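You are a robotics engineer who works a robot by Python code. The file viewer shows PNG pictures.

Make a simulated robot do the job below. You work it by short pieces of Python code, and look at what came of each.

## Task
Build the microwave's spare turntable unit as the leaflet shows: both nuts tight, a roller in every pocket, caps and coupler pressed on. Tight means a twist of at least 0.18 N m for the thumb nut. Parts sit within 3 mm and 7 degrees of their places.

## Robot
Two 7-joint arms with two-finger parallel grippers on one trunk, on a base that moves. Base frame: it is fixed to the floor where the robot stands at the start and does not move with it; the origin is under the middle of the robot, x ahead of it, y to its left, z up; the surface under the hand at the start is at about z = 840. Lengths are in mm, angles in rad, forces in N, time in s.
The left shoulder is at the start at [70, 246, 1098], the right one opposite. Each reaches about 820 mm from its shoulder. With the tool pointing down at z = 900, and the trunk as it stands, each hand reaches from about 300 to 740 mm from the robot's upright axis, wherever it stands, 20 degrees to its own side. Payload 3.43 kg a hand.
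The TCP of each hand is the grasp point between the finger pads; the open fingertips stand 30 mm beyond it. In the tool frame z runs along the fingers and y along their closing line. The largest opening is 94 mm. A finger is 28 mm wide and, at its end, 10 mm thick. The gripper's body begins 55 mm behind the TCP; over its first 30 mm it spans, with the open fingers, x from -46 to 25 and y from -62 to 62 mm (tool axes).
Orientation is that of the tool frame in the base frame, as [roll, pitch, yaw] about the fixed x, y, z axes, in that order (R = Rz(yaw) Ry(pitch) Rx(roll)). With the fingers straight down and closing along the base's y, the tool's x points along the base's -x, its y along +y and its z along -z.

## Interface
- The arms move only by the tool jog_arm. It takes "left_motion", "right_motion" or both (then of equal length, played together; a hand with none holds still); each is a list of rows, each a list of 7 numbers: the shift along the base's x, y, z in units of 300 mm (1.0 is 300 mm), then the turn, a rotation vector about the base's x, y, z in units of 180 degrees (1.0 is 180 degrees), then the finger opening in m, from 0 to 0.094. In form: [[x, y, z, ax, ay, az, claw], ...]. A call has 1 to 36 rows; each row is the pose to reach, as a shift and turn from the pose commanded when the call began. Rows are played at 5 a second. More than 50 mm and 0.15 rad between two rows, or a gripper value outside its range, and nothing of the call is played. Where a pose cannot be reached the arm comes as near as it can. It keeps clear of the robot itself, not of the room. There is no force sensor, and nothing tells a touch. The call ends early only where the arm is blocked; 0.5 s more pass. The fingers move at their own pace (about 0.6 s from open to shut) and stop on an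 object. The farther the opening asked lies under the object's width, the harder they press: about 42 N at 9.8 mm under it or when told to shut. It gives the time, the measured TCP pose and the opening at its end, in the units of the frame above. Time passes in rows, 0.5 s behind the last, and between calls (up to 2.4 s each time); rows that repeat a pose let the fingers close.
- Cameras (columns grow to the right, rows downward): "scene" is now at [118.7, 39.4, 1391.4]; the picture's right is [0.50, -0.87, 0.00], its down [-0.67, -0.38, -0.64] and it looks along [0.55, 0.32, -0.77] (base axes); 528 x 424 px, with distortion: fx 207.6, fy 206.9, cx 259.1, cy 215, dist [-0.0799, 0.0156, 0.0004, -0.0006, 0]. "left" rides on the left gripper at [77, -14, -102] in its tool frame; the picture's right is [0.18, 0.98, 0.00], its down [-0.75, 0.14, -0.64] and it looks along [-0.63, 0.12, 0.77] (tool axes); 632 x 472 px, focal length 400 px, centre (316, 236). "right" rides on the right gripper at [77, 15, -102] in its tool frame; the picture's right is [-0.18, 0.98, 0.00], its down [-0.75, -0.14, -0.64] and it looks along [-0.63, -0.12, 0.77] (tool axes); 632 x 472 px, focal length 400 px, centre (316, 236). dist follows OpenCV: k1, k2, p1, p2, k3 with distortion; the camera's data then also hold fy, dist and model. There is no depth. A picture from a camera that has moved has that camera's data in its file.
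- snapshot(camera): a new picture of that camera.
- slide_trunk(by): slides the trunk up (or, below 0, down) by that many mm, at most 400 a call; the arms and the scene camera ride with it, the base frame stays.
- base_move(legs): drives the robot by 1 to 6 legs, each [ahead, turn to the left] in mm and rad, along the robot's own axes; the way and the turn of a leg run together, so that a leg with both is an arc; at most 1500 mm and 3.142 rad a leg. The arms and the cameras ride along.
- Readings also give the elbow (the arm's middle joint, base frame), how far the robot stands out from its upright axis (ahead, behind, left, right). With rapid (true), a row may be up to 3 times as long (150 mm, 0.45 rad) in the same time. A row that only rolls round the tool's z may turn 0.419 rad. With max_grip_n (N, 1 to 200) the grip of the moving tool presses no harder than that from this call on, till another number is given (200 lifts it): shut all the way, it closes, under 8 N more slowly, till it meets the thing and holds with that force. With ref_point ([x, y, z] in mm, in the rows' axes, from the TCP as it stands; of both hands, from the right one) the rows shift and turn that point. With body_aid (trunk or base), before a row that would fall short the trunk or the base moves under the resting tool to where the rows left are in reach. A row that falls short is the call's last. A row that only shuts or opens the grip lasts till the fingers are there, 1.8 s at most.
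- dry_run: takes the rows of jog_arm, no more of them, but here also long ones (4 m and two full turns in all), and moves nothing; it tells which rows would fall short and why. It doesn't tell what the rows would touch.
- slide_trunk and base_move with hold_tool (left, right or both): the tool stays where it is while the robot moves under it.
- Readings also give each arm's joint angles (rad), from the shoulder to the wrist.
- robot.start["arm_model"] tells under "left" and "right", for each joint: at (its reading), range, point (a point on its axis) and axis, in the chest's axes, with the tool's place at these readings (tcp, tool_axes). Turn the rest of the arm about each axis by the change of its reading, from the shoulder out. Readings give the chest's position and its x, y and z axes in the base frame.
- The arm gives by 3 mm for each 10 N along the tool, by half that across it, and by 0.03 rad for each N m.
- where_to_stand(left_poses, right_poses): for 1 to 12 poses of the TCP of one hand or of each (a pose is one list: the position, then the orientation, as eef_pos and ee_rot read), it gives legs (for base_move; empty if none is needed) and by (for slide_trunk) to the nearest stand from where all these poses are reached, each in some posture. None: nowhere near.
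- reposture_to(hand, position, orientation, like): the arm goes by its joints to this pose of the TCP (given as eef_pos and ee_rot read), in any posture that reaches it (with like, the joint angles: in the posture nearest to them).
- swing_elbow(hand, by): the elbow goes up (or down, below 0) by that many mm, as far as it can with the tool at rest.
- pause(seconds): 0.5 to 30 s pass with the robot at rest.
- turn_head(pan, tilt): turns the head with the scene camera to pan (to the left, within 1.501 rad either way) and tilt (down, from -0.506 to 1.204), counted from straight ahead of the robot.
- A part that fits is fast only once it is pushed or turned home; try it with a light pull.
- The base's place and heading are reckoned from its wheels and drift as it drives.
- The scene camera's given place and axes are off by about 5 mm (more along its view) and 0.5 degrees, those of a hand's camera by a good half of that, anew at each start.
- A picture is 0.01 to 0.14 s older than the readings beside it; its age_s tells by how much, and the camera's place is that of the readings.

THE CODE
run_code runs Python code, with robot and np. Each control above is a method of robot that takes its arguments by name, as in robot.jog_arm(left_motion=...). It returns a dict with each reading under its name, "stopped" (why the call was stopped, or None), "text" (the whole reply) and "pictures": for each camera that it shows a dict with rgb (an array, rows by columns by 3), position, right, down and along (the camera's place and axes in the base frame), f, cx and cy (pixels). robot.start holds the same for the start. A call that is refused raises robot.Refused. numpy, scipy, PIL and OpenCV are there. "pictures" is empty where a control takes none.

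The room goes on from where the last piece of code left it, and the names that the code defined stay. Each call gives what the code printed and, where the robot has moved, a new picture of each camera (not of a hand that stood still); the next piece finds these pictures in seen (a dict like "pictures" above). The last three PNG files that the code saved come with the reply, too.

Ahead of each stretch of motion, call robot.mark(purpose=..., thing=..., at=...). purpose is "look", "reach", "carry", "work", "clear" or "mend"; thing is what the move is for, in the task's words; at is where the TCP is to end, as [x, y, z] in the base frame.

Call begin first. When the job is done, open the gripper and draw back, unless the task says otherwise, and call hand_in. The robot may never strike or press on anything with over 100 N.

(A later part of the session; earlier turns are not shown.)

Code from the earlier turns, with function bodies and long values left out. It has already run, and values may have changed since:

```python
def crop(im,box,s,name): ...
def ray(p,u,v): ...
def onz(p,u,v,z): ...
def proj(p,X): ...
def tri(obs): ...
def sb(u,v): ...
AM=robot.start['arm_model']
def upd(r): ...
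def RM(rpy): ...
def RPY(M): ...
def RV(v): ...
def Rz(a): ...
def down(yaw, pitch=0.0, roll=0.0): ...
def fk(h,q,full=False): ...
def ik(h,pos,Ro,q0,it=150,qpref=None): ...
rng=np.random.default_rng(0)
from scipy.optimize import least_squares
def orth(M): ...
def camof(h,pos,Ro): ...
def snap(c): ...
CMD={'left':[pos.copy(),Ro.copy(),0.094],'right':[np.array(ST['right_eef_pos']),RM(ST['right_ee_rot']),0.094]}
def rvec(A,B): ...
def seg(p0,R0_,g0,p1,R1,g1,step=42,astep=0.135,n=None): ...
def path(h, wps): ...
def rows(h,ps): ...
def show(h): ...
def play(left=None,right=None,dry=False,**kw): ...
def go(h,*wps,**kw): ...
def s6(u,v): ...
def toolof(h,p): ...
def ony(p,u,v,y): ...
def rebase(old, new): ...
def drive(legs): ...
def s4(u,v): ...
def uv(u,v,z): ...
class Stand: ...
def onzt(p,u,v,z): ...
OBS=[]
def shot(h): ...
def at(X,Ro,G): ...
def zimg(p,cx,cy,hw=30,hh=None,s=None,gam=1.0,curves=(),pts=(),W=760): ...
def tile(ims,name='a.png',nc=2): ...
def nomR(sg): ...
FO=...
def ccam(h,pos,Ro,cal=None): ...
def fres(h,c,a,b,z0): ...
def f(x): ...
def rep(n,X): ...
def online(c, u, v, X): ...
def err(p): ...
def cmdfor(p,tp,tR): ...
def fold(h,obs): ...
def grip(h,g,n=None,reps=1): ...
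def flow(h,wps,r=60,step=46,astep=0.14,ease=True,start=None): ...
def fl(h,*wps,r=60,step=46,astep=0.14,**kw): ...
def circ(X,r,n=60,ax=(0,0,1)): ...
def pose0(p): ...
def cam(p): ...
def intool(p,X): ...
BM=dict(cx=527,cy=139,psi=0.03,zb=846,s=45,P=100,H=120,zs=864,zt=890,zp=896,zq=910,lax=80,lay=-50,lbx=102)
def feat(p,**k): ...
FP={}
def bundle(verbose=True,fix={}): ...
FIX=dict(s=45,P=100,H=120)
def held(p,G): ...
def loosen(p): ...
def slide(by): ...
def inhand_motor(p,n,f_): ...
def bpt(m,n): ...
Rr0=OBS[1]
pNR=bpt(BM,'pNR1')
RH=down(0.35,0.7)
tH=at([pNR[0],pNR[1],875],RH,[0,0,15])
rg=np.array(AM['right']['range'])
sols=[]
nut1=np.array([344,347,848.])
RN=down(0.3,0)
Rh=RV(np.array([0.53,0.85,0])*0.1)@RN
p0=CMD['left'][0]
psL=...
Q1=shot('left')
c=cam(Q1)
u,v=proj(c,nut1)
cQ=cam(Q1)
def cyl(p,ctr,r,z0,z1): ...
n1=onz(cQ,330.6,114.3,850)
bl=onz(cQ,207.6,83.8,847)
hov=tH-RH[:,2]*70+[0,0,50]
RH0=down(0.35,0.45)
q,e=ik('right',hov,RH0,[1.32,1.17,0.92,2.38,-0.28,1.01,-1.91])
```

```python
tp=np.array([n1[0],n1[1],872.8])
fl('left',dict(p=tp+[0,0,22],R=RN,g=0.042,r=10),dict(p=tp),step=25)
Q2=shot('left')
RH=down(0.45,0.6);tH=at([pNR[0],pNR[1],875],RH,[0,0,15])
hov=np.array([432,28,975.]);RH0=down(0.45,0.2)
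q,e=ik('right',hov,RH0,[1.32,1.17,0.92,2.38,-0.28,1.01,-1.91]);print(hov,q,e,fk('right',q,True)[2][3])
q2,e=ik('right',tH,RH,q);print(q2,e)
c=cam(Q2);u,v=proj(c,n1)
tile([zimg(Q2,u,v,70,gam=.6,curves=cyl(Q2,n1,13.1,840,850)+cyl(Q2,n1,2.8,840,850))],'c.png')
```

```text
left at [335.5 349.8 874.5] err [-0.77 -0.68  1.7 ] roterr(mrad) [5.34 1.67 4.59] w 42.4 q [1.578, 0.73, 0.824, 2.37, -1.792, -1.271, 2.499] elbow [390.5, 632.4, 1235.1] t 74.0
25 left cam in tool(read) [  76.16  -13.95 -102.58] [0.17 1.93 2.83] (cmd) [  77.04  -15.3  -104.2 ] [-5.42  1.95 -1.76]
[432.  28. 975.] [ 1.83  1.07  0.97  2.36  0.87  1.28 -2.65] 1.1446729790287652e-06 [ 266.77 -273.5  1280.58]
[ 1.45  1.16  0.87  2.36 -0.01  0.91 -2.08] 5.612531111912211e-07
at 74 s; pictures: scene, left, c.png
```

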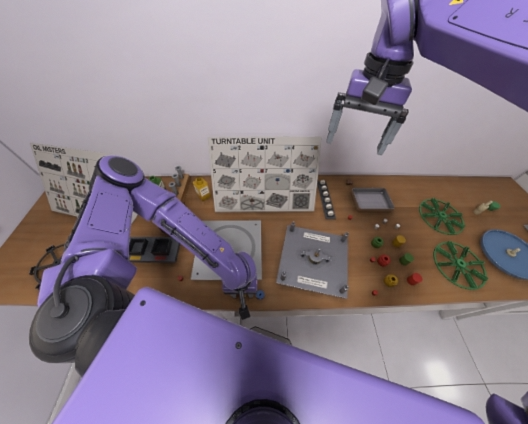

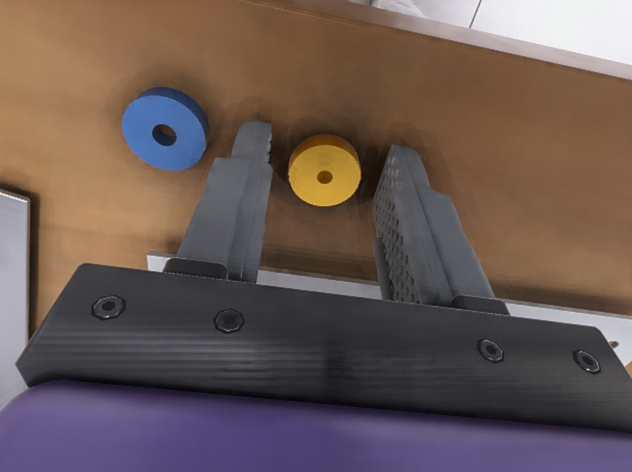

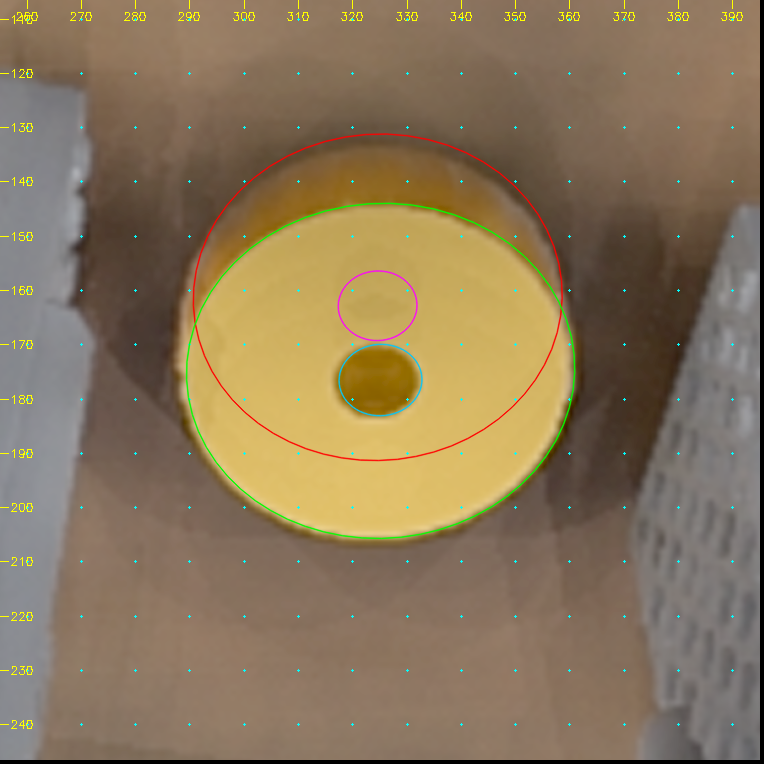

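```python
feat(Q1,_n1=(330.6,114.3),_bl=(207.6,83.8));feat(Q2,_n1=(324.4,176.8))
print(tri([(cam(Q1),330.6,114.3),(cam(Q2),324.4,176.8)]),intool(Q2,onz(cam(Q2),324.4,176.8,850)))
grip('left',0.0,25)
Q3=shot('left')
robot.mark(purpose='reach',thing='base post',at=tH.tolist())
def repost(h,p,Ro,q):
    r=upd(robot.reposture_to(hand=h,position=list(map(float,p)),orientation=RPY(Ro).tolist(),like=list(map(float,q))))
    if r['stopped']: print(r['text'])
    CMD[h][0]=np.array(p,float);CMD[h][1]=Ro.copy();show(h)
repost('right',hov,RH0,q)
W1=shot('right')
tile([zimg(Q3,325,170,50,gam=.6),zimg(Q2,164,133,50,gam=.6)],'c.png')
```

```text
(array([336.08, 350.17, 850.75]), [0.1, 0.1]) [-0.45 -0.16 23.63]
left at [335.4 349.7 874.4] err [-0.87 -0.78  1.6 ] roterr(mrad) [-1.52 -0.47  3.59] w 24.2 q [1.578, 0.737, 0.822, 2.372, -1.801, -1.264, 2.498] elbow [388.2, 632.6, 1237.1] t 75.0
26 left cam in tool(read) [  74.9   -13.79 -101.38] [-1.04  2.47  1.99] (cmd) [  75.92  -14.39 -103.  ] [ 0.56  2.46 -1.6 ]
right at [432.3  26.7 975. ] err [ 0.3 -1.3  0. ] roterr(mrad) [-1.86 -4.23  1.87] w 93.9 q [1.911, 1.049, 0.911, 2.375, 0.909, 1.251, -2.628] elbow [269.2, -272.9, 1288.0] t 77.4
27 right cam in tool(read) [  75.91   15.93 -102.67] [-1.36  0.71  0.55] (cmd) [  76.55   14.75 -102.45] [ 1.71 -2.29 -1.99]
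at 77 s; pictures: scene, right, left, c.png
```

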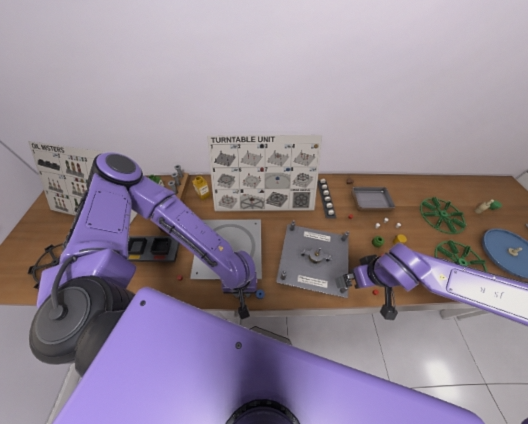

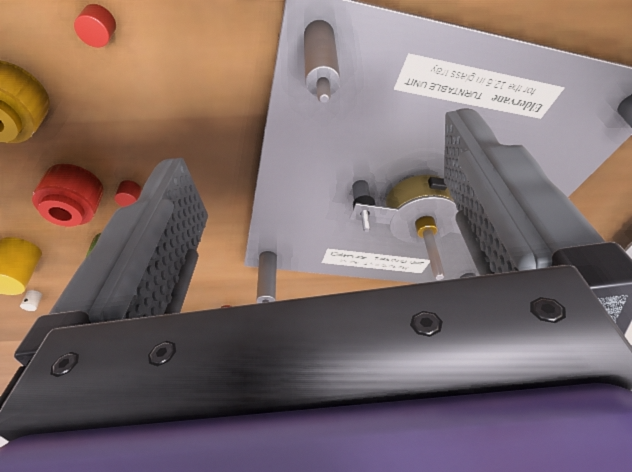

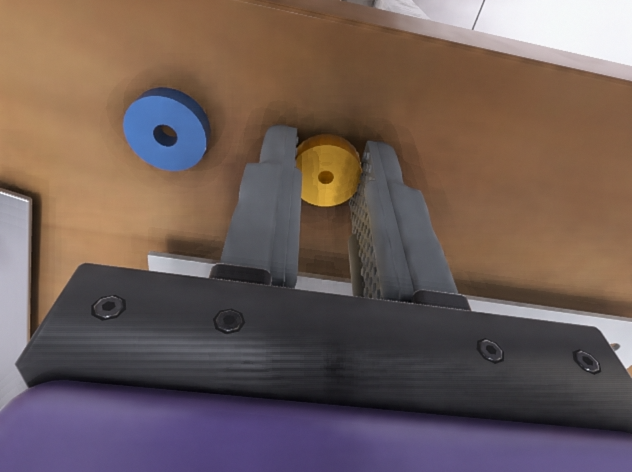

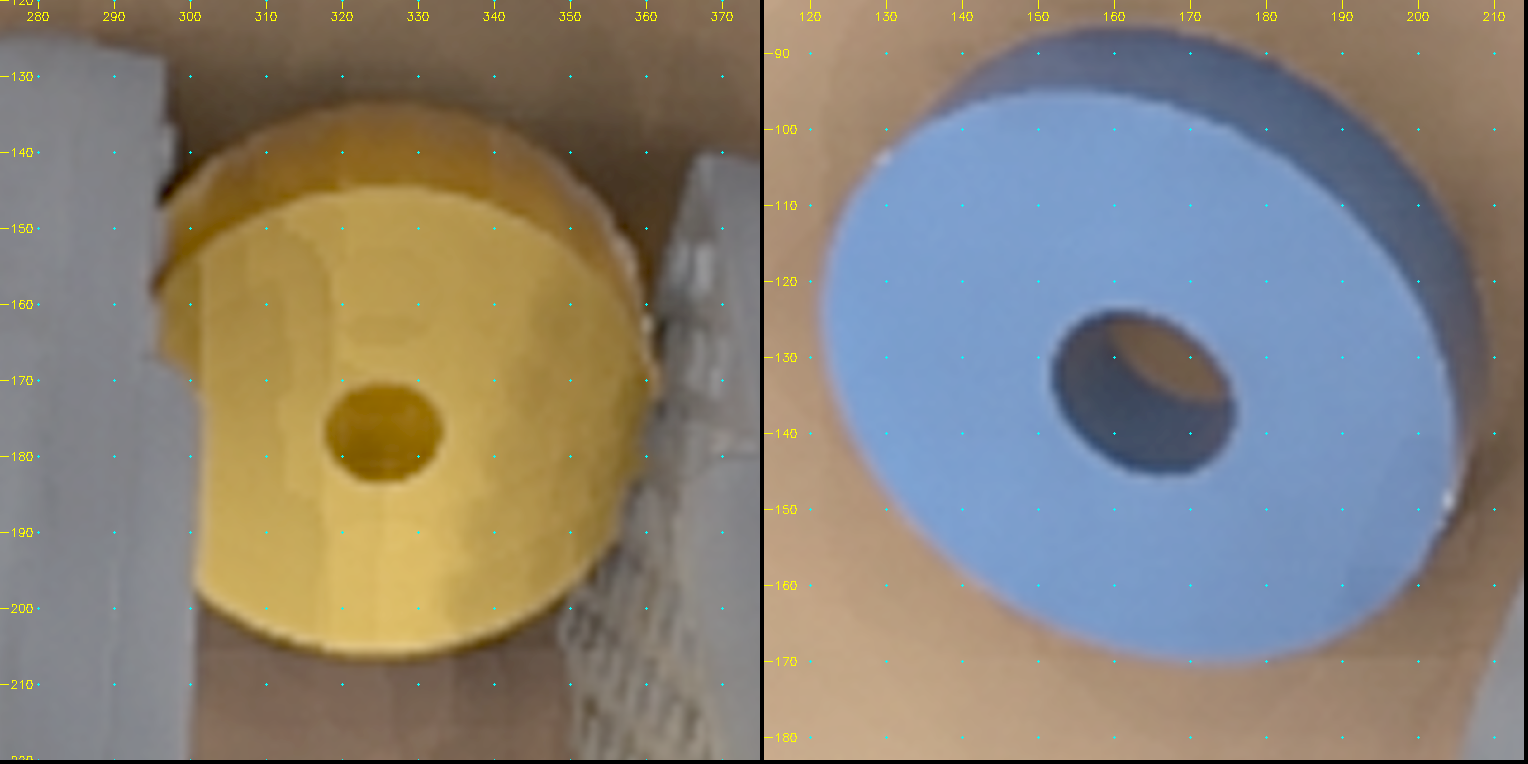

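```python
tile([zimg(W1,323,85,22,W=380),zimg(W1,409,54,12,W=380),zimg(W1,394,90,12,W=380),zimg(W1,564,88,12,W=380),zimg(W1,541,118,12,W=380),zimg(W1,366,222,16,W=380),zimg(W1,439,272,14,W=380),zimg(W1,325,256,14,W=380),zimg(W1,247,266,14,W=380),zimg(W1,427,265,14,W=380),zimg(W1,95,27,26,W=380),zimg(W1,128,193,18,W=380)],'c.png',4)
```

```text
at 77 s; pictures: c.png
```

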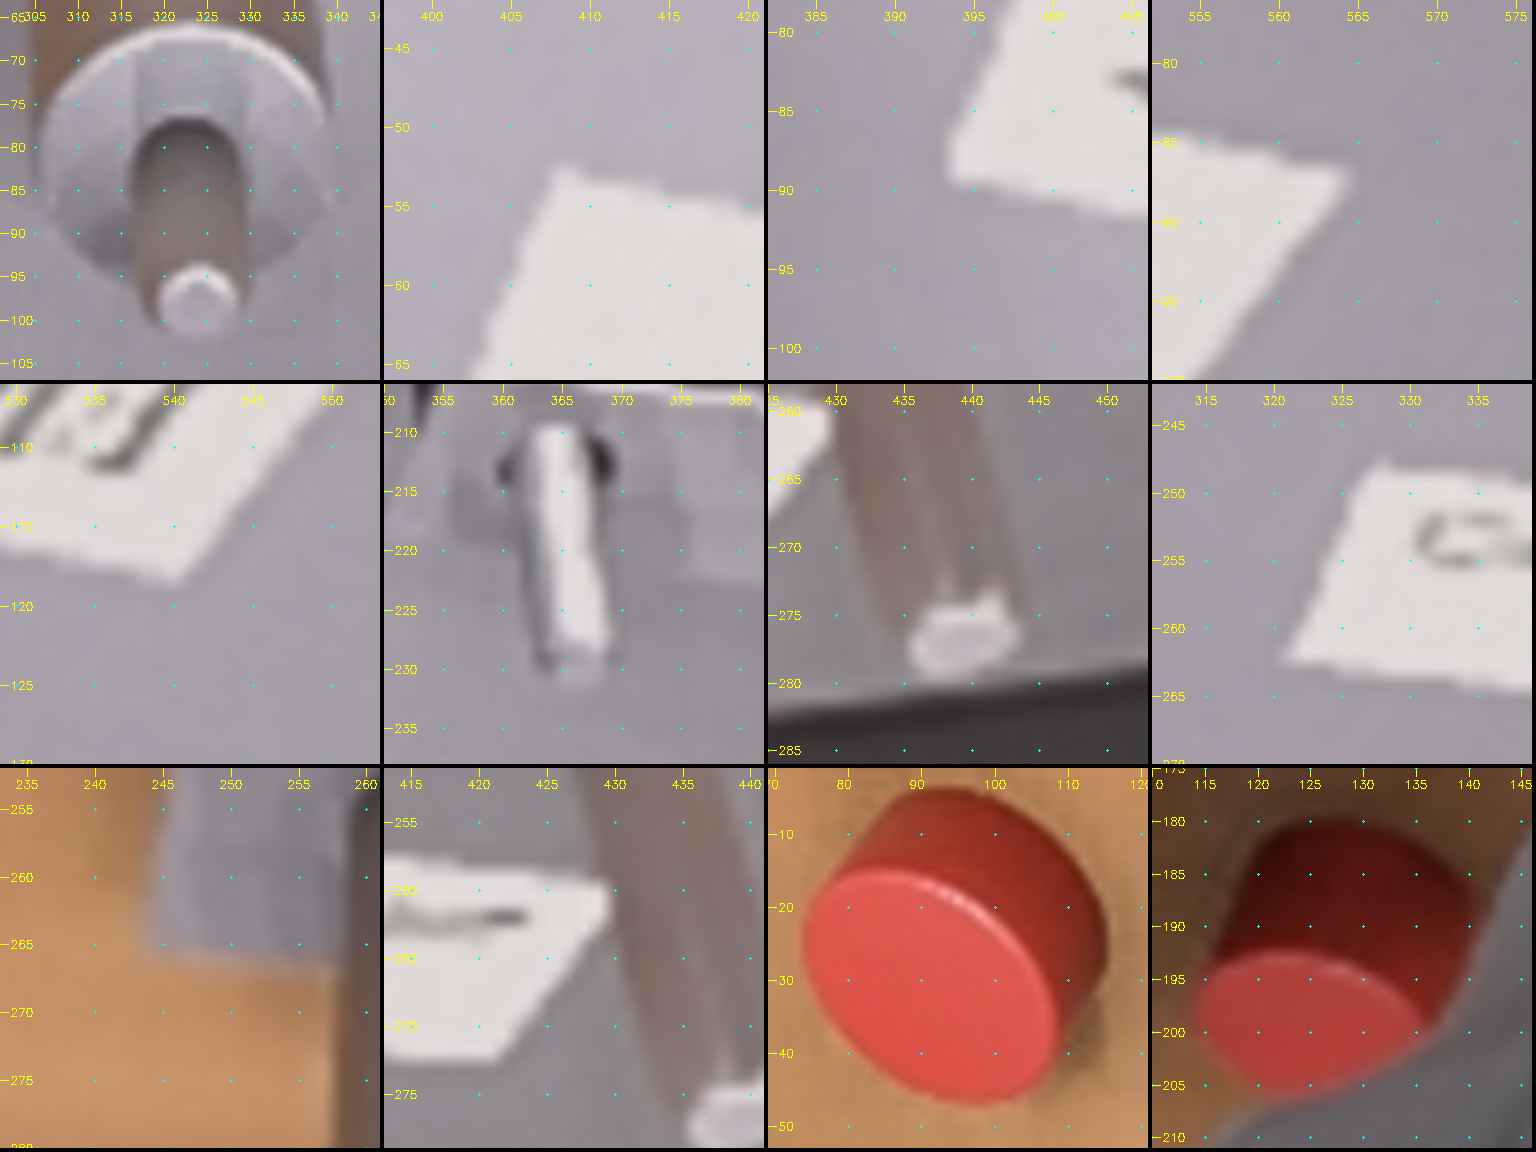

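```python
feat(W1,pNR1=(322.6,81.8),pNR2=(323.8,97.8),nabB=(408,52.3),nabA=(393.1,89.4),nabD=(564.6,86.8),nabC=(540.4,118.7),sR2=(366.6,229.8),labA=(327.2,247.8),labB=(320.8,262.2),cFR=(243.5,266),labD=(421.3,272.6))
feat(Q2,_bl=(164,134.7))
bundle(True,FIX)
print('right fit - cmd',W1['fit'][0]-W1['cp'],1000*rvec(W1['fit'][1],W1['cR']))
print('shaft tip',online(cam(W1),439.4,277,[BM['cx'],BM['cy']]))
print('post dia',np.linalg.norm(onz(cam(W1),305.6,82,BM['zp'])-onz(cam(W1),339.6,82,BM['zp'])),'pin',np.linalg.norm(onz(cam(W1),316.2,84,BM['zp'])-onz(cam(W1),329.6,84,BM['zp'])))
```

```text
cal {'left': array([-1.39, -3.08, -0.85,  0.26, -0.15,  1.66]), 'right': array([-1.3 , -0.8 , -0.12,  1.48,  2.11, -3.52])} [13.67  0.76 30.04] cost 28.3
{'cx': '527.643+-0.36', 'cy': '139.280+-0.28', 'psi': '0.046+-0.00', 'zb': '846.784+-0.65', 's': '45.010+-0.04', 'P': '100.009+-0.05', 'H': '119.992+-0.05', 'zs': '864.332+-0.62', 'zt': '889.599+-0.60', 'zp': '892.327+-0.65', 'zq': '905.102+-0.66', 'lax': '78.963+-0.18', 'lay': '-50.175+-0.12', 'lbx': '101.228+-0.19'}
[ 0.04  0.07  0.04  0.29 -0.62 -0.32] {}
[-0.01  0.04  0.15  1.42  0.09 -0.46] {}
[-0.07  4.75  0.05  1.01  0.23 -2.76] {}
[ 0.15 -0.06  0.08 -0.19 -0.69 -0.14] {}
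[-0.01 -0.26 -0.11 -0.34  0.21 -0.59] {}
[ 0.02  0.07  0.08  0.09 -0.14  0.13] {}
[-0.16  0.25 -0.05  0.28  0.2   0.06] {}
[-0.1  -0.66 -0.27 -1.5  -0.33  2.29] {}
[-0.53  0.11 -1.13 -0.99 -0.07  0.77] {}
[ 0.21 -0.2   0.28  0.94  0.73 -0.5 ] {'gL': [0.3, 1.1]}
[-0.15 -0.16  0.01 -0.23  0.24 -0.18] {}
[ 0.15  0.16 -0.01  0.05 -0.08  0.22] {}
[0.   0.74 0.03 0.3  0.33 0.52] {}
_bl [348.95 294.   847.45] [1.29 0.47 2.63]
_g1 [511.84 807.16 846.6 ] [3.33 1.34 3.96]
_g2 [596.47 840.63 846.77] [1.43 0.65 1.36]
_h2 [547.77 732.42 880.79] [1.49 0.5  1.49]
_h3 [596.07 745.54 880.53] [1.81 0.45 1.44]
_lf [743.23 180.55 850.52] [16.14  3.33  7.57]
_lg [736.1  169.6  847.42] [15.63  2.77  7.65]
_lm [708.22 309.15 858.46] [4.42 1.73 2.85]
_lr [718.79 315.51 872.03] [4.39 1.75 2.56]
_n1 [335.65 349.86 851.74] [1.19 0.93 2.83]
_plc [626.57 371.79 858.38] [1.25 0.81 1.41]
_plh [600.64 384.76 859.44] [1.11 0.83 1.36]
right fit - cmd [0.24 0.44 0.22] [-0.52 -1.83  1.56]
shaft tip [527.32 139.71 922.16]
post dia 15.430579139543628 pin 6.107565274030361
at 77 s; pictures: none, as the robot has not moved
```

```python
Q3['fit']=Q2['fit']
HN=intool(Q3,onz(cam(Q3),325.5,177,850.6));print('nut top in tool',HN)
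RN1=down(1.0,0);sL=bpt(BM,'sL2')
tp=at(sL+[0,0,28+9.5],RN1,HN)
pNR=bpt(BM,'pNR1');tH=at([pNR[0]-.2,pNR[1]-.4,875],RH,[0,0,15])
robot.mark(purpose='carry',thing='thumb nut',at=(tp-[0,0,40]).tolist())
p0=CMD['left'][0]
psL=flow('left',[dict(p=p0+[2,-1,55],r=22),dict(p=[440,275,962],R=down(0.6),r=60),dict(p=tp+[0,0,6],R=RN1,r=20),dict(p=tp)])
psR=flow('right',[dict(p=tH+[-8,-4,38],R=down(0.45,0.52),g=0.05,r=15),dict(p=tH,R=RH,g=0.034)],step=25,astep=.08)
psR+=[(tH,RH,0.0)]*5
play(left=psL,right=psR,dry=True)
```

```text
nut top in tool [-0.04  0.15 23.02]
12 rows; every row is in reach
at 77 s; pictures: scene
```

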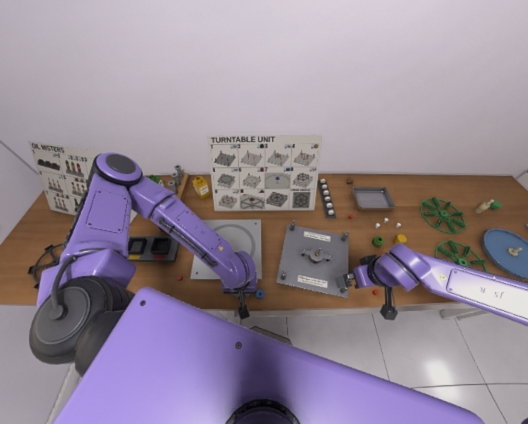

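```python
psR=psR[:-5]+[(tH,RH,0.034)]*1+[(tH,RH,0.0)]*4
play(left=psL,right=psR,max_grip_n=25)
Q4=shot('left');W2=shot('right')
c=cam(Q4);pp={n:proj(c,bpt(BM,n)) for n in('sL2','pFL2','pFL1','pNL2','labC','labD','cFL')};print(pp)
tile([zimg(Q4,328,125,50,gam=.8,pts=[pp['sL2']]),zimg(W2,400,190,120,gam=.8)],'c.png')
```

```text
left at [525.8 182.3 949.2] err [ 0.12 -1.83 -0.92] roterr(mrad) [3.92 0.57 3.6 ] w 24.1 q [1.703, 0.178, 1.107, 1.567, -1.047, -1.34, 2.766] elbow [438.2, 478.3, 1279.2] t 80.9
right at [424.9  30.8 887.1] err [ 0.4   0.1  -0.28] roterr(mrad) [-0.   -1.11  0.26] w 20.0 q [1.494, 1.154, 0.829, 2.365, -0.012, 0.911, -2.065] elbow [241.6, -285.4, 1218.2] t 80.9
28 left cam in tool(read) [  76.37  -14.67 -102.77] [ 0.29  3.58 -1.85] (cmd) [  78.1   -16.3  -101.58] [-2.3   0.58 -5.45]
29 right cam in tool(read) [  77.71   15.93 -101.06] [-0.16  2.55 -1.88] (cmd) [  77.65   15.84 -100.52] [ 0.1   1.55 -2.37]
{'sL2': array([324.61, 133.05]), 'pFL2': array([200.31, 299.34]), 'pFL1': array([205.17, 282.48]), 'pNL2': array([595.19, 167.76]), 'labC': array([202.3 , 160.51]), 'labD': array([171.1 , 174.37]), 'cFL': array([211.51, 261.25])}
at 81 s; pictures: scene, right, left, c.png
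```

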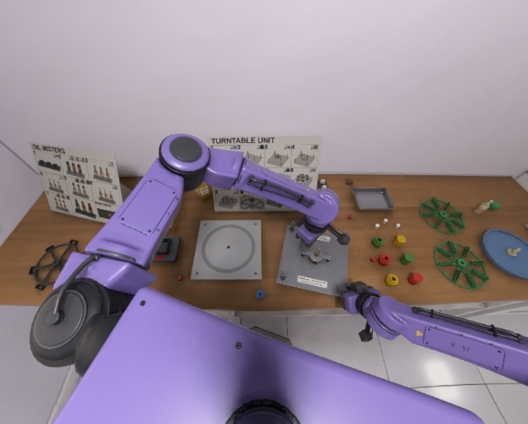

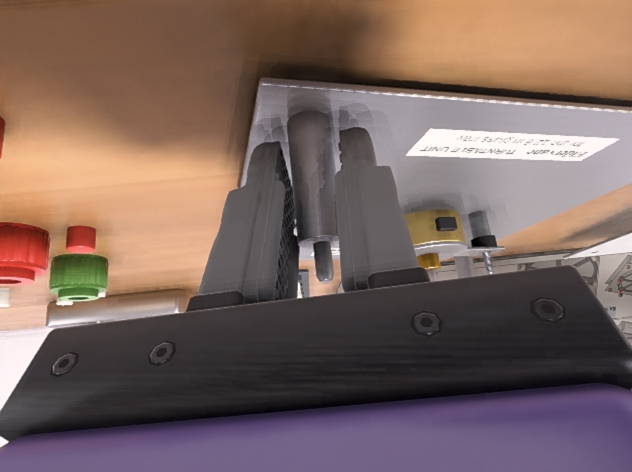

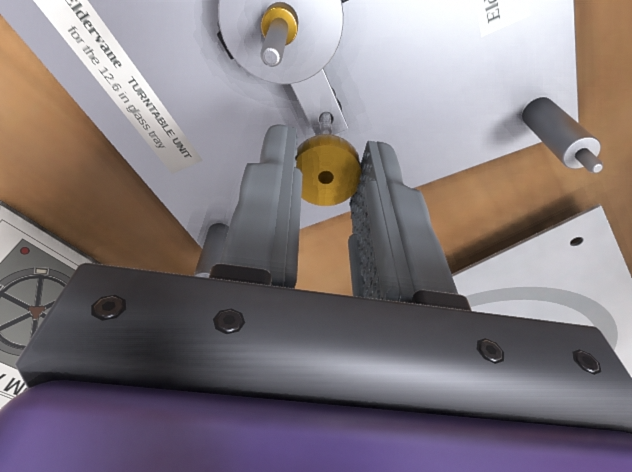

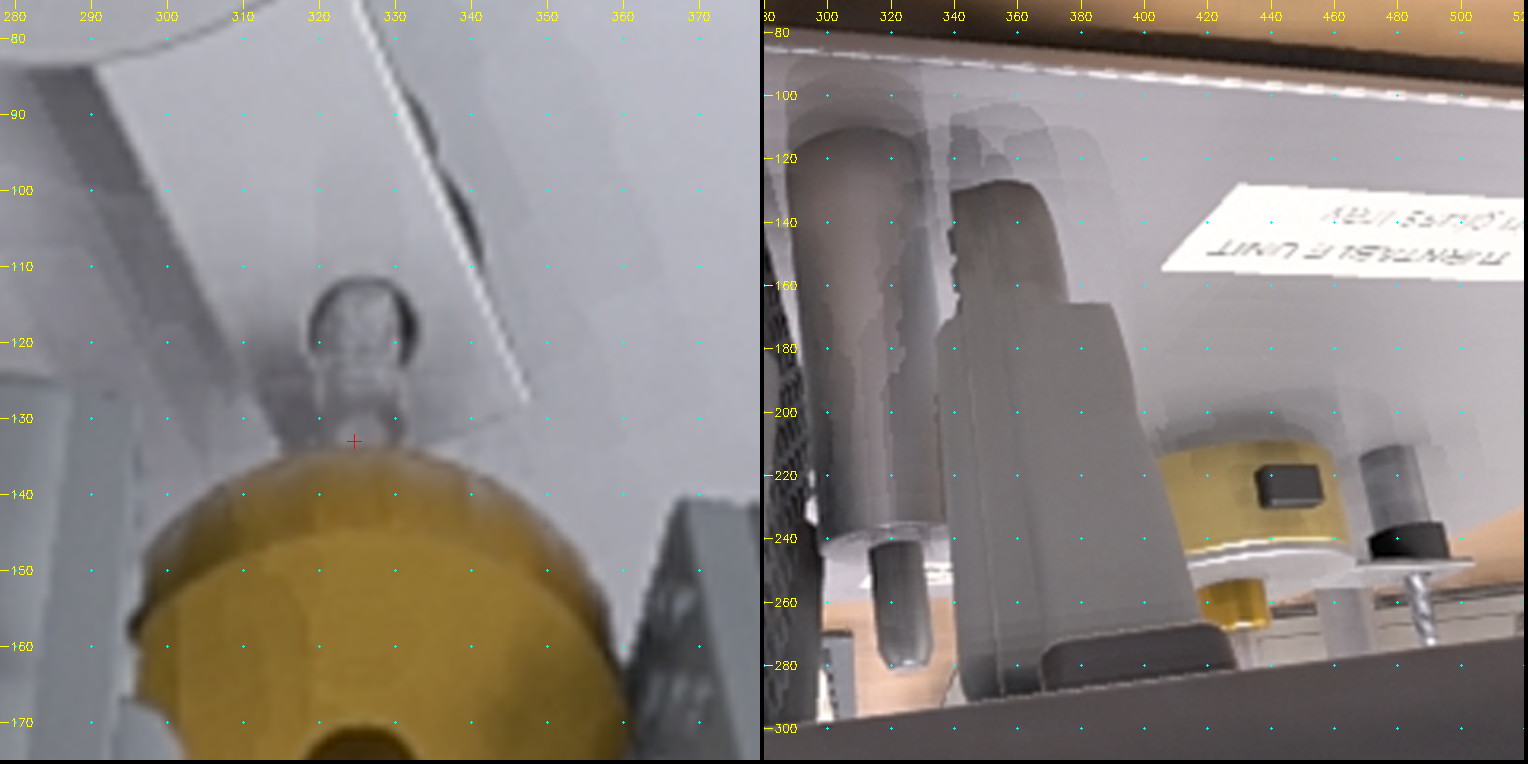

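```python
print(W2['w'])
tile([zimg(Q4,590,160,22,W=380),zimg(Q4,202,160,12,W=380),zimg(Q4,171,174,12,W=380),zimg(Q4,271,58,18,W=380),zimg(Q4,576,241,12,W=380),zimg(Q4,601,207,12,W=380),zimg(Q4,485,32,14,W=380),zimg(Q4,325,177,14,W=380)],'c.png',4)
```

```text
20.0
at 81 s; pictures: c.png
```

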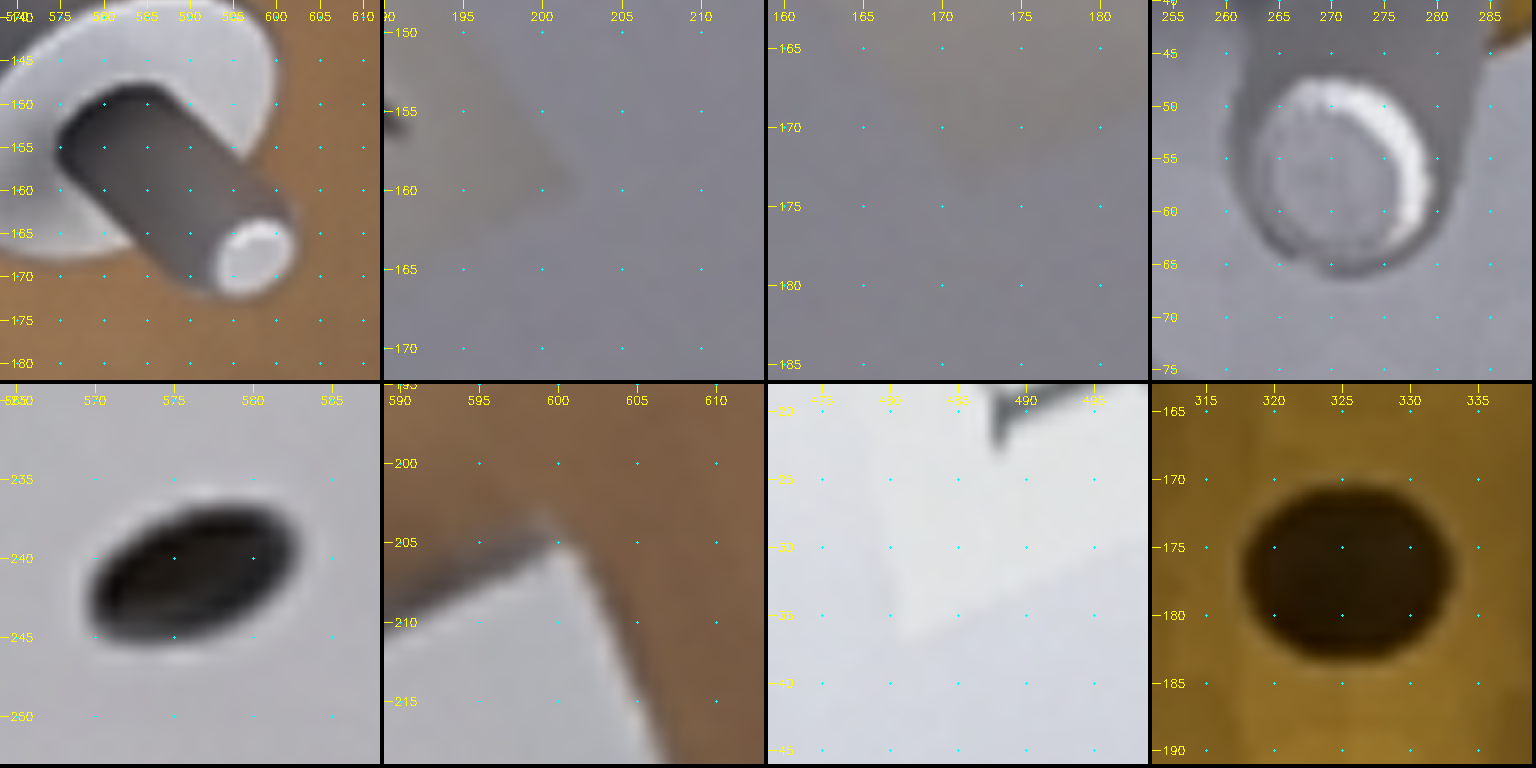

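```python
BM.setdefault('zh',922.1)
_b2=bpt
def bpt(m,n):
    if n=='shaft': return np.array([m['cx'],m['cy'],m['zh']])
    return _b2(m,n)
def pnp(p,sig=(2,2,.7,2.5,2.5,6),**d):
    t,Rt=pose0(p);X=np.array([FP[n] if n[0]=='_' else bpt(BM,n) for n in d]);uvs=np.array(list(d.values()))
    def f(e): return np.r_[(np.atleast_2d(proj(ccam(p['h'],t+e[:3],RV(e[3:]/1000)@Rt),X))-uvs).ravel()/.5,e/np.array(sig)]
    s=least_squares(f,np.zeros(6));e=s.x;p['fit']=(t+e[:3],RV(e[3:]/1000)@Rt)
    print('pnp fit-cmd',p['fit'][0]-p['cp'],1000*rvec(p['fit'][1],p['cR']),'res',dict(zip(d,np.round(s.fun[:-6].reshape(-1,2)*.5,1).tolist())))
pnp(Q4,sL2=(325.5,133),pNL2=(597.5,167.7),labC=(202.2,160.3),labD=(171,174),nabC=(481,37),shaft=(271,56.5))
d=bpt(BM,'sL2')-held(Q4,HN);print(d)
print('plate hole',onz(cam(Q4),576.2,241,859),'corner',onz(cam(Q4),601,205,859))
```

```text
pnp fit-cmd [ 1.02 -0.85 -0.74] [3.47 3.82 5.46] res {'sL2': [0.7, -0.1], 'pNL2': [-0.5, 0.2], 'labC': [0.4, 0.0], 'labD': [0.2, 0.2], 'nabC': [0.4, 0.1], 'shaft': [-0.7, -0.3]}
[ -0.93   0.77 -36.76]
plate hole [408.29 327.47 859.  ] corner [395.1  302.32 859.  ]
at 81 s; pictures: none, as the robot has not moved
```

```python
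p=CMD['left'][0]+[-0.8,0.7,0]
go('left',dict(p=p+[0,0,-22],n=2),dict(p=p+[0,0,-32],n=3))
Q5=shot('left');W3=shot('right')
tile([zimg(Q5,325,150,60,gam=.7),zimg(W3,480,245,45,gam=.8)],'c.png')
```

```text
left at [524.5 184.4 918.7] err [-0.38 -0.43  0.58] roterr(mrad) [ 3.69 -1.66  3.59] w 24.1 q [1.662, 0.162, 1.077, 1.543, -1.098, -1.293, 2.756] elbow [441.6, 470.4, 1256.7] t 82.3
30 left cam in tool(read) [  77.27  -15.75 -100.52] [0.31 2.09 0.7 ] (cmd) [  78.18  -16.   -100.78] [-0.29 -1.91 -2.89]
31 right cam in tool(read) [  77.77   15.93 -100.98] [ 0.4   1.62 -2.07] (cmd) [  77.05   15.84 -100.6 ] [ 0.66  0.62 -2.56]
at 82 s; pictures: scene, left, c.png
```

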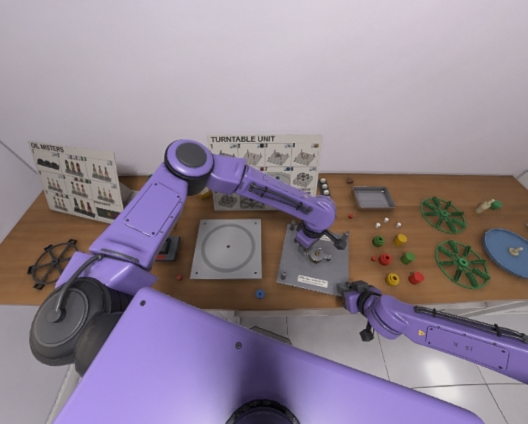

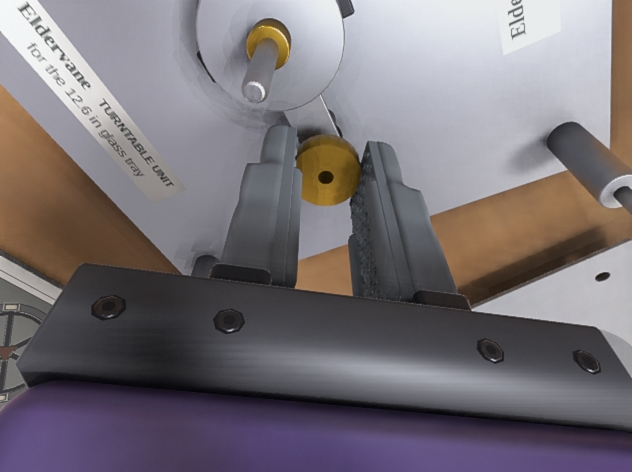

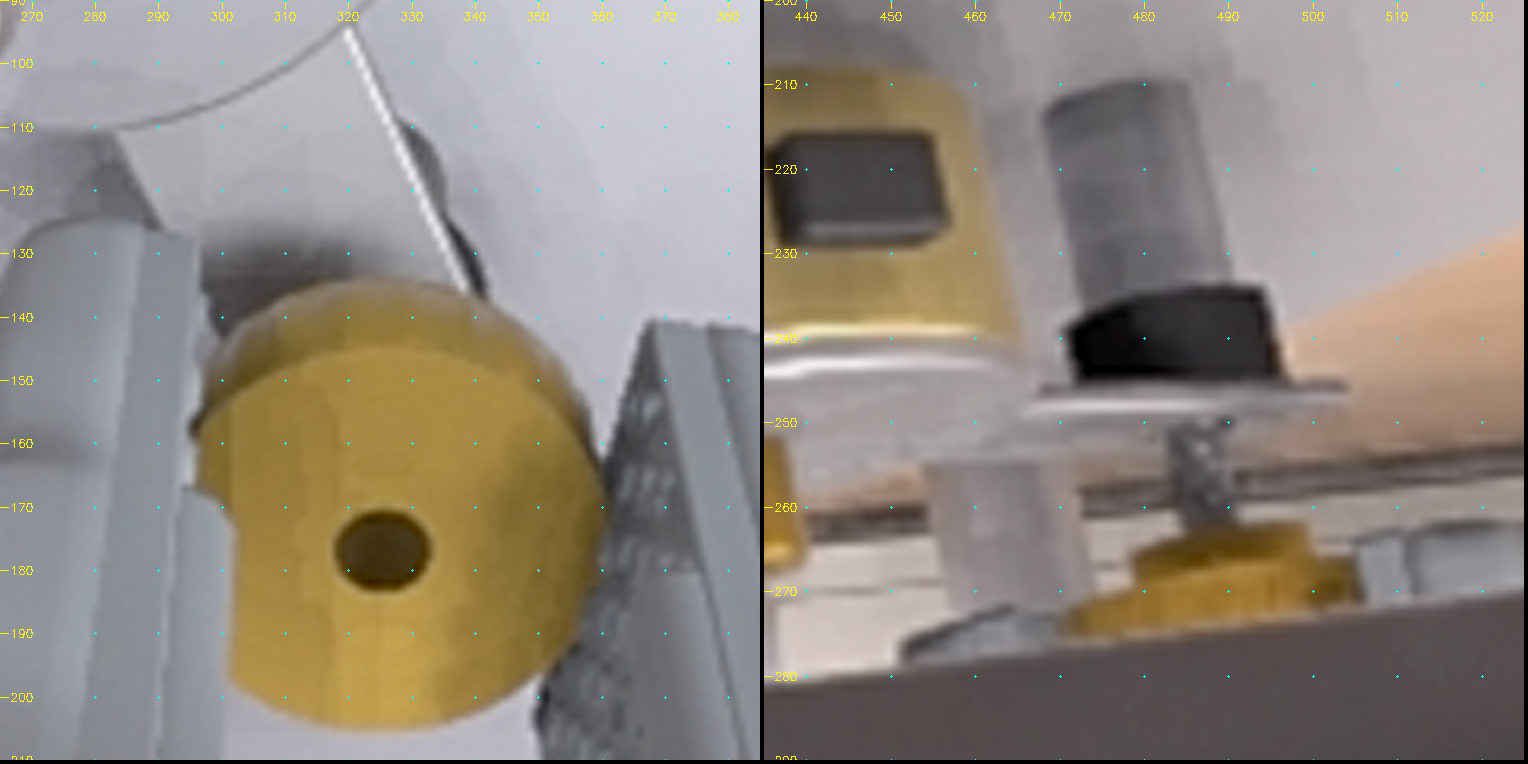

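```python
robot.mark(purpose='work',thing='thumb nut',at=(CMD['left'][0]-[0,0,9]).tolist())
go('left',dict(p=CMD['left'][0]+[0,0,-4],n=2))
Q6=shot('left');W4=shot('right')
tile([zimg(W3,485,255,28,gam=.8),zimg(W4,485,255,28,gam=.8)],'c.png')
def roll(h,a,dz=0,g=None,st=0.41):
    p,Rr,g0=CMD[h];n=int(np.ceil(abs(a)/st));g=g0 if g is None else g
    return [(p+[0,0,dz*t],Rr@RV([0,0,a*t]),g) for t in np.arange(1,n+1)/n]
try: play(left=roll('left',5.6),dry=True)
except Exception as e: print(e)
```

```text
left at [525.  184.7 915.1] err [ 0.12 -0.13  0.98] roterr(mrad) [ 3.69 -1.66  3.59] w 24.1 q [1.656, 0.157, 1.07, 1.538, -1.103, -1.286, 2.754] elbow [443.0, 469.2, 1257.5] t 83.1
32 left cam in tool(read) [  76.52  -14.68 -101.72] [ 0.86  0.64 -2.62] (cmd) [  76.92  -15.18 -102.38] [ 0.27 -3.37 -6.22]
33 right cam in tool(read) [  77.77   15.93 -100.98] [ 0.35  1.86 -1.95] (cmd) [  77.05   15.84 -100.6 ] [ 0.61  0.86 -2.43]
14 rows; left hand would fall short: row 8, 9, 10, 11, 12, 13 (row 8: the arm would meet the robot's body; short by 0.0 mm and 2.147 rad; another posture of the arm reaches the last pose; with body_aid the robot looks for a place from which the rows are in reach)
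at 83 s; pictures: scene, left, c.png
```

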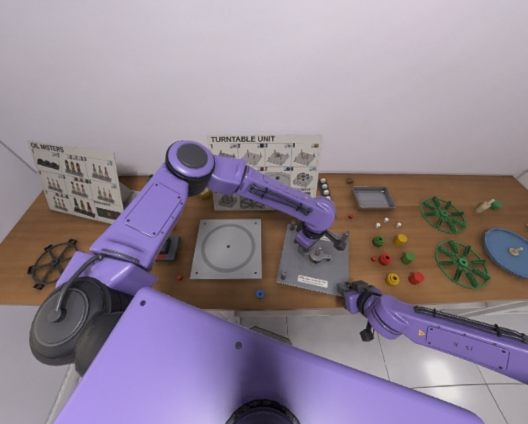

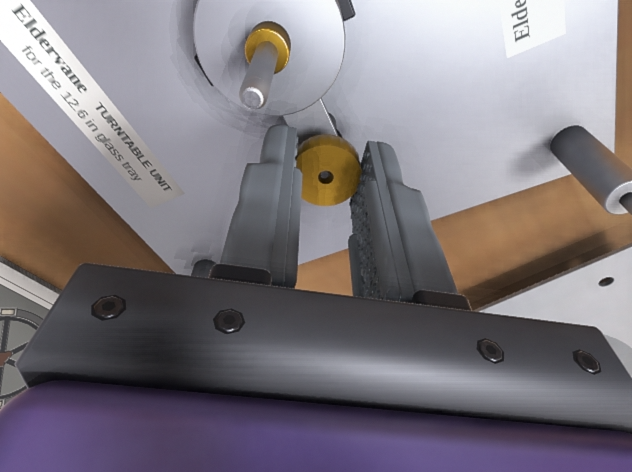

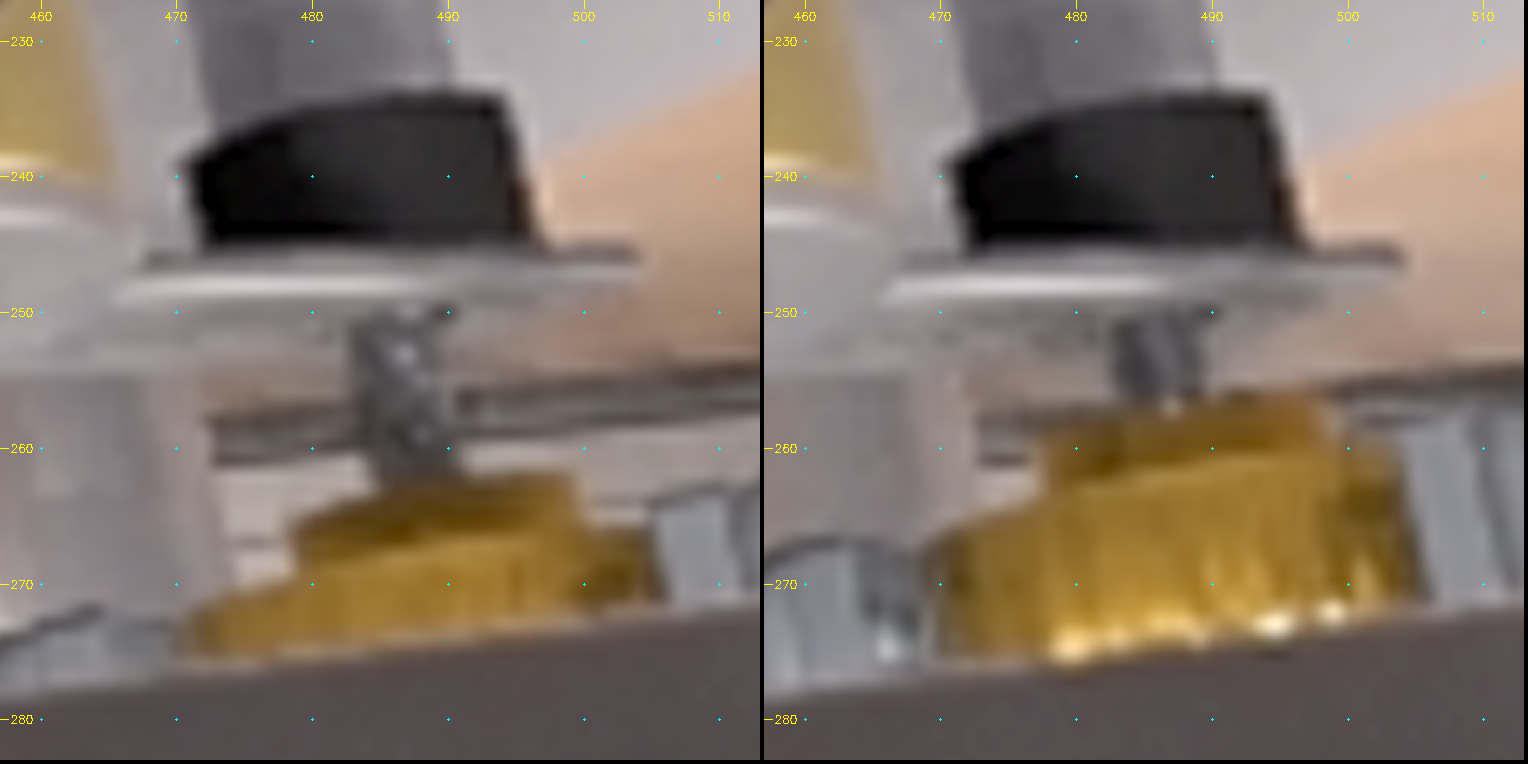

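```python
def rows(h,ps):
    p,Rr,g=CMD[h];out=[];prev=np.zeros(3)
    for a,b,c in ps:
        w=rvec(b,Rr);n=np.linalg.norm(w)
        if n>1e-6:
            w=min((w*(1+2*np.pi*k/n) for k in(-2,-1,0,1)),key=lambda x:np.linalg.norm(x-prev))
        prev=w;out.append(np.r_[(a-p)/300,w/np.pi,np.clip(c,0,0.094)].tolist())
    return out
go('left',dict(p=CMD['left'][0]+[0,0,-3.5],n=2))
Q7=shot('left');W5=shot('right')
tile([zimg(W4,485,255,28,gam=.8),zimg(W5,485,255,28,gam=.8)],'c.png')
try: play(left=roll('left',5.6),dry=True)
except Exception as e: print(e)
```

```text
left at [525.9 184.2 912. ] err [ 1.02 -0.63  1.38] roterr(mrad) [ 3.69 -1.66  3.59] w 24.2 q [1.653, 0.155, 1.068, 1.534, -1.107, -1.281, 2.752] elbow [440.1, 472.7, 1256.5] t 83.6
34 left cam in tool(read) [  76.68  -14.43 -102.52] [ 1.57  1.7  -1.62] (cmd) [  77.02  -15.96 -103.58] [ 0.97 -2.31 -5.21]
35 right cam in tool(read) [  77.96   16.2  -100.87] [ 0.21  2.18 -1.64] (cmd) [  77.     15.84 -100.68] [ 0.46  1.18 -2.13]
14 rows; every row is in reach
at 84 s; pictures: scene, c.png
```

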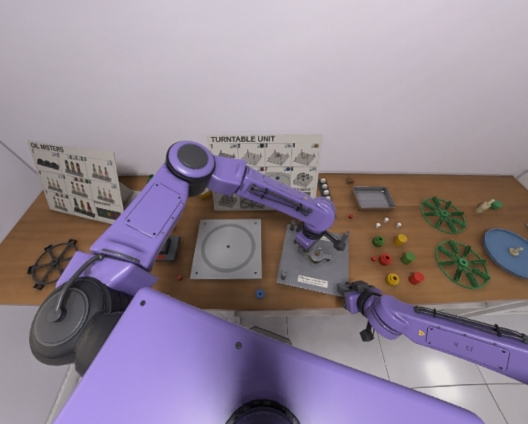

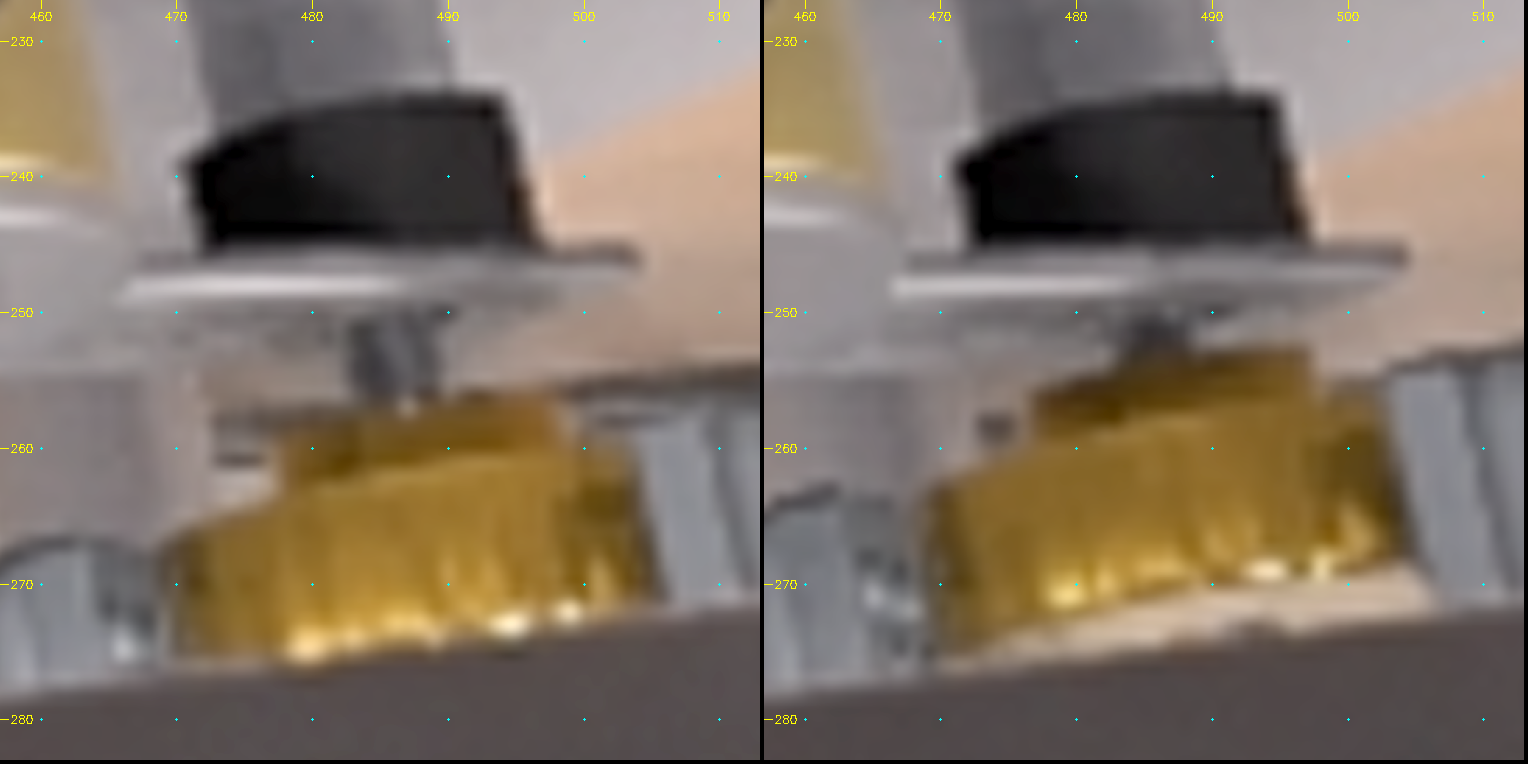

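```python
try:
    play(left=roll('left',2.85,dz=-1.2))
except robot.Refused as e:
    print('refused',e)
Q8=shot('left');W6=shot('right')
tile([zimg(W5,485,255,28,gam=.8),zimg(W6,485,255,28,gam=.8)],'c.png')
```

```text
left at [524.3 184.2 912.2] err [-0.58 -0.63  2.78] roterr(mrad) [-5.61  2.21  6.41] w 24.1 q [1.384, 0.248, 1.363, 1.524, -1.285, -1.559, -0.007] elbow [434.9, 493.9, 1191.7] t 85.7
36 left cam in tool(read) [  76.55  -13.35 -103.75] [ 1.8   1.55 -0.73] (cmd) [  76.32  -14.16 -106.08] [ 2.38 -4.45 -7.13]
37 right cam in tool(read) [  76.85   15.02 -102.44] [ 0.32  2.14 -1.34] (cmd) [  75.91   14.55 -102.  ] [-0.6  -0.86 -1.83]
at 86 s; pictures: scene, left, c.png
```

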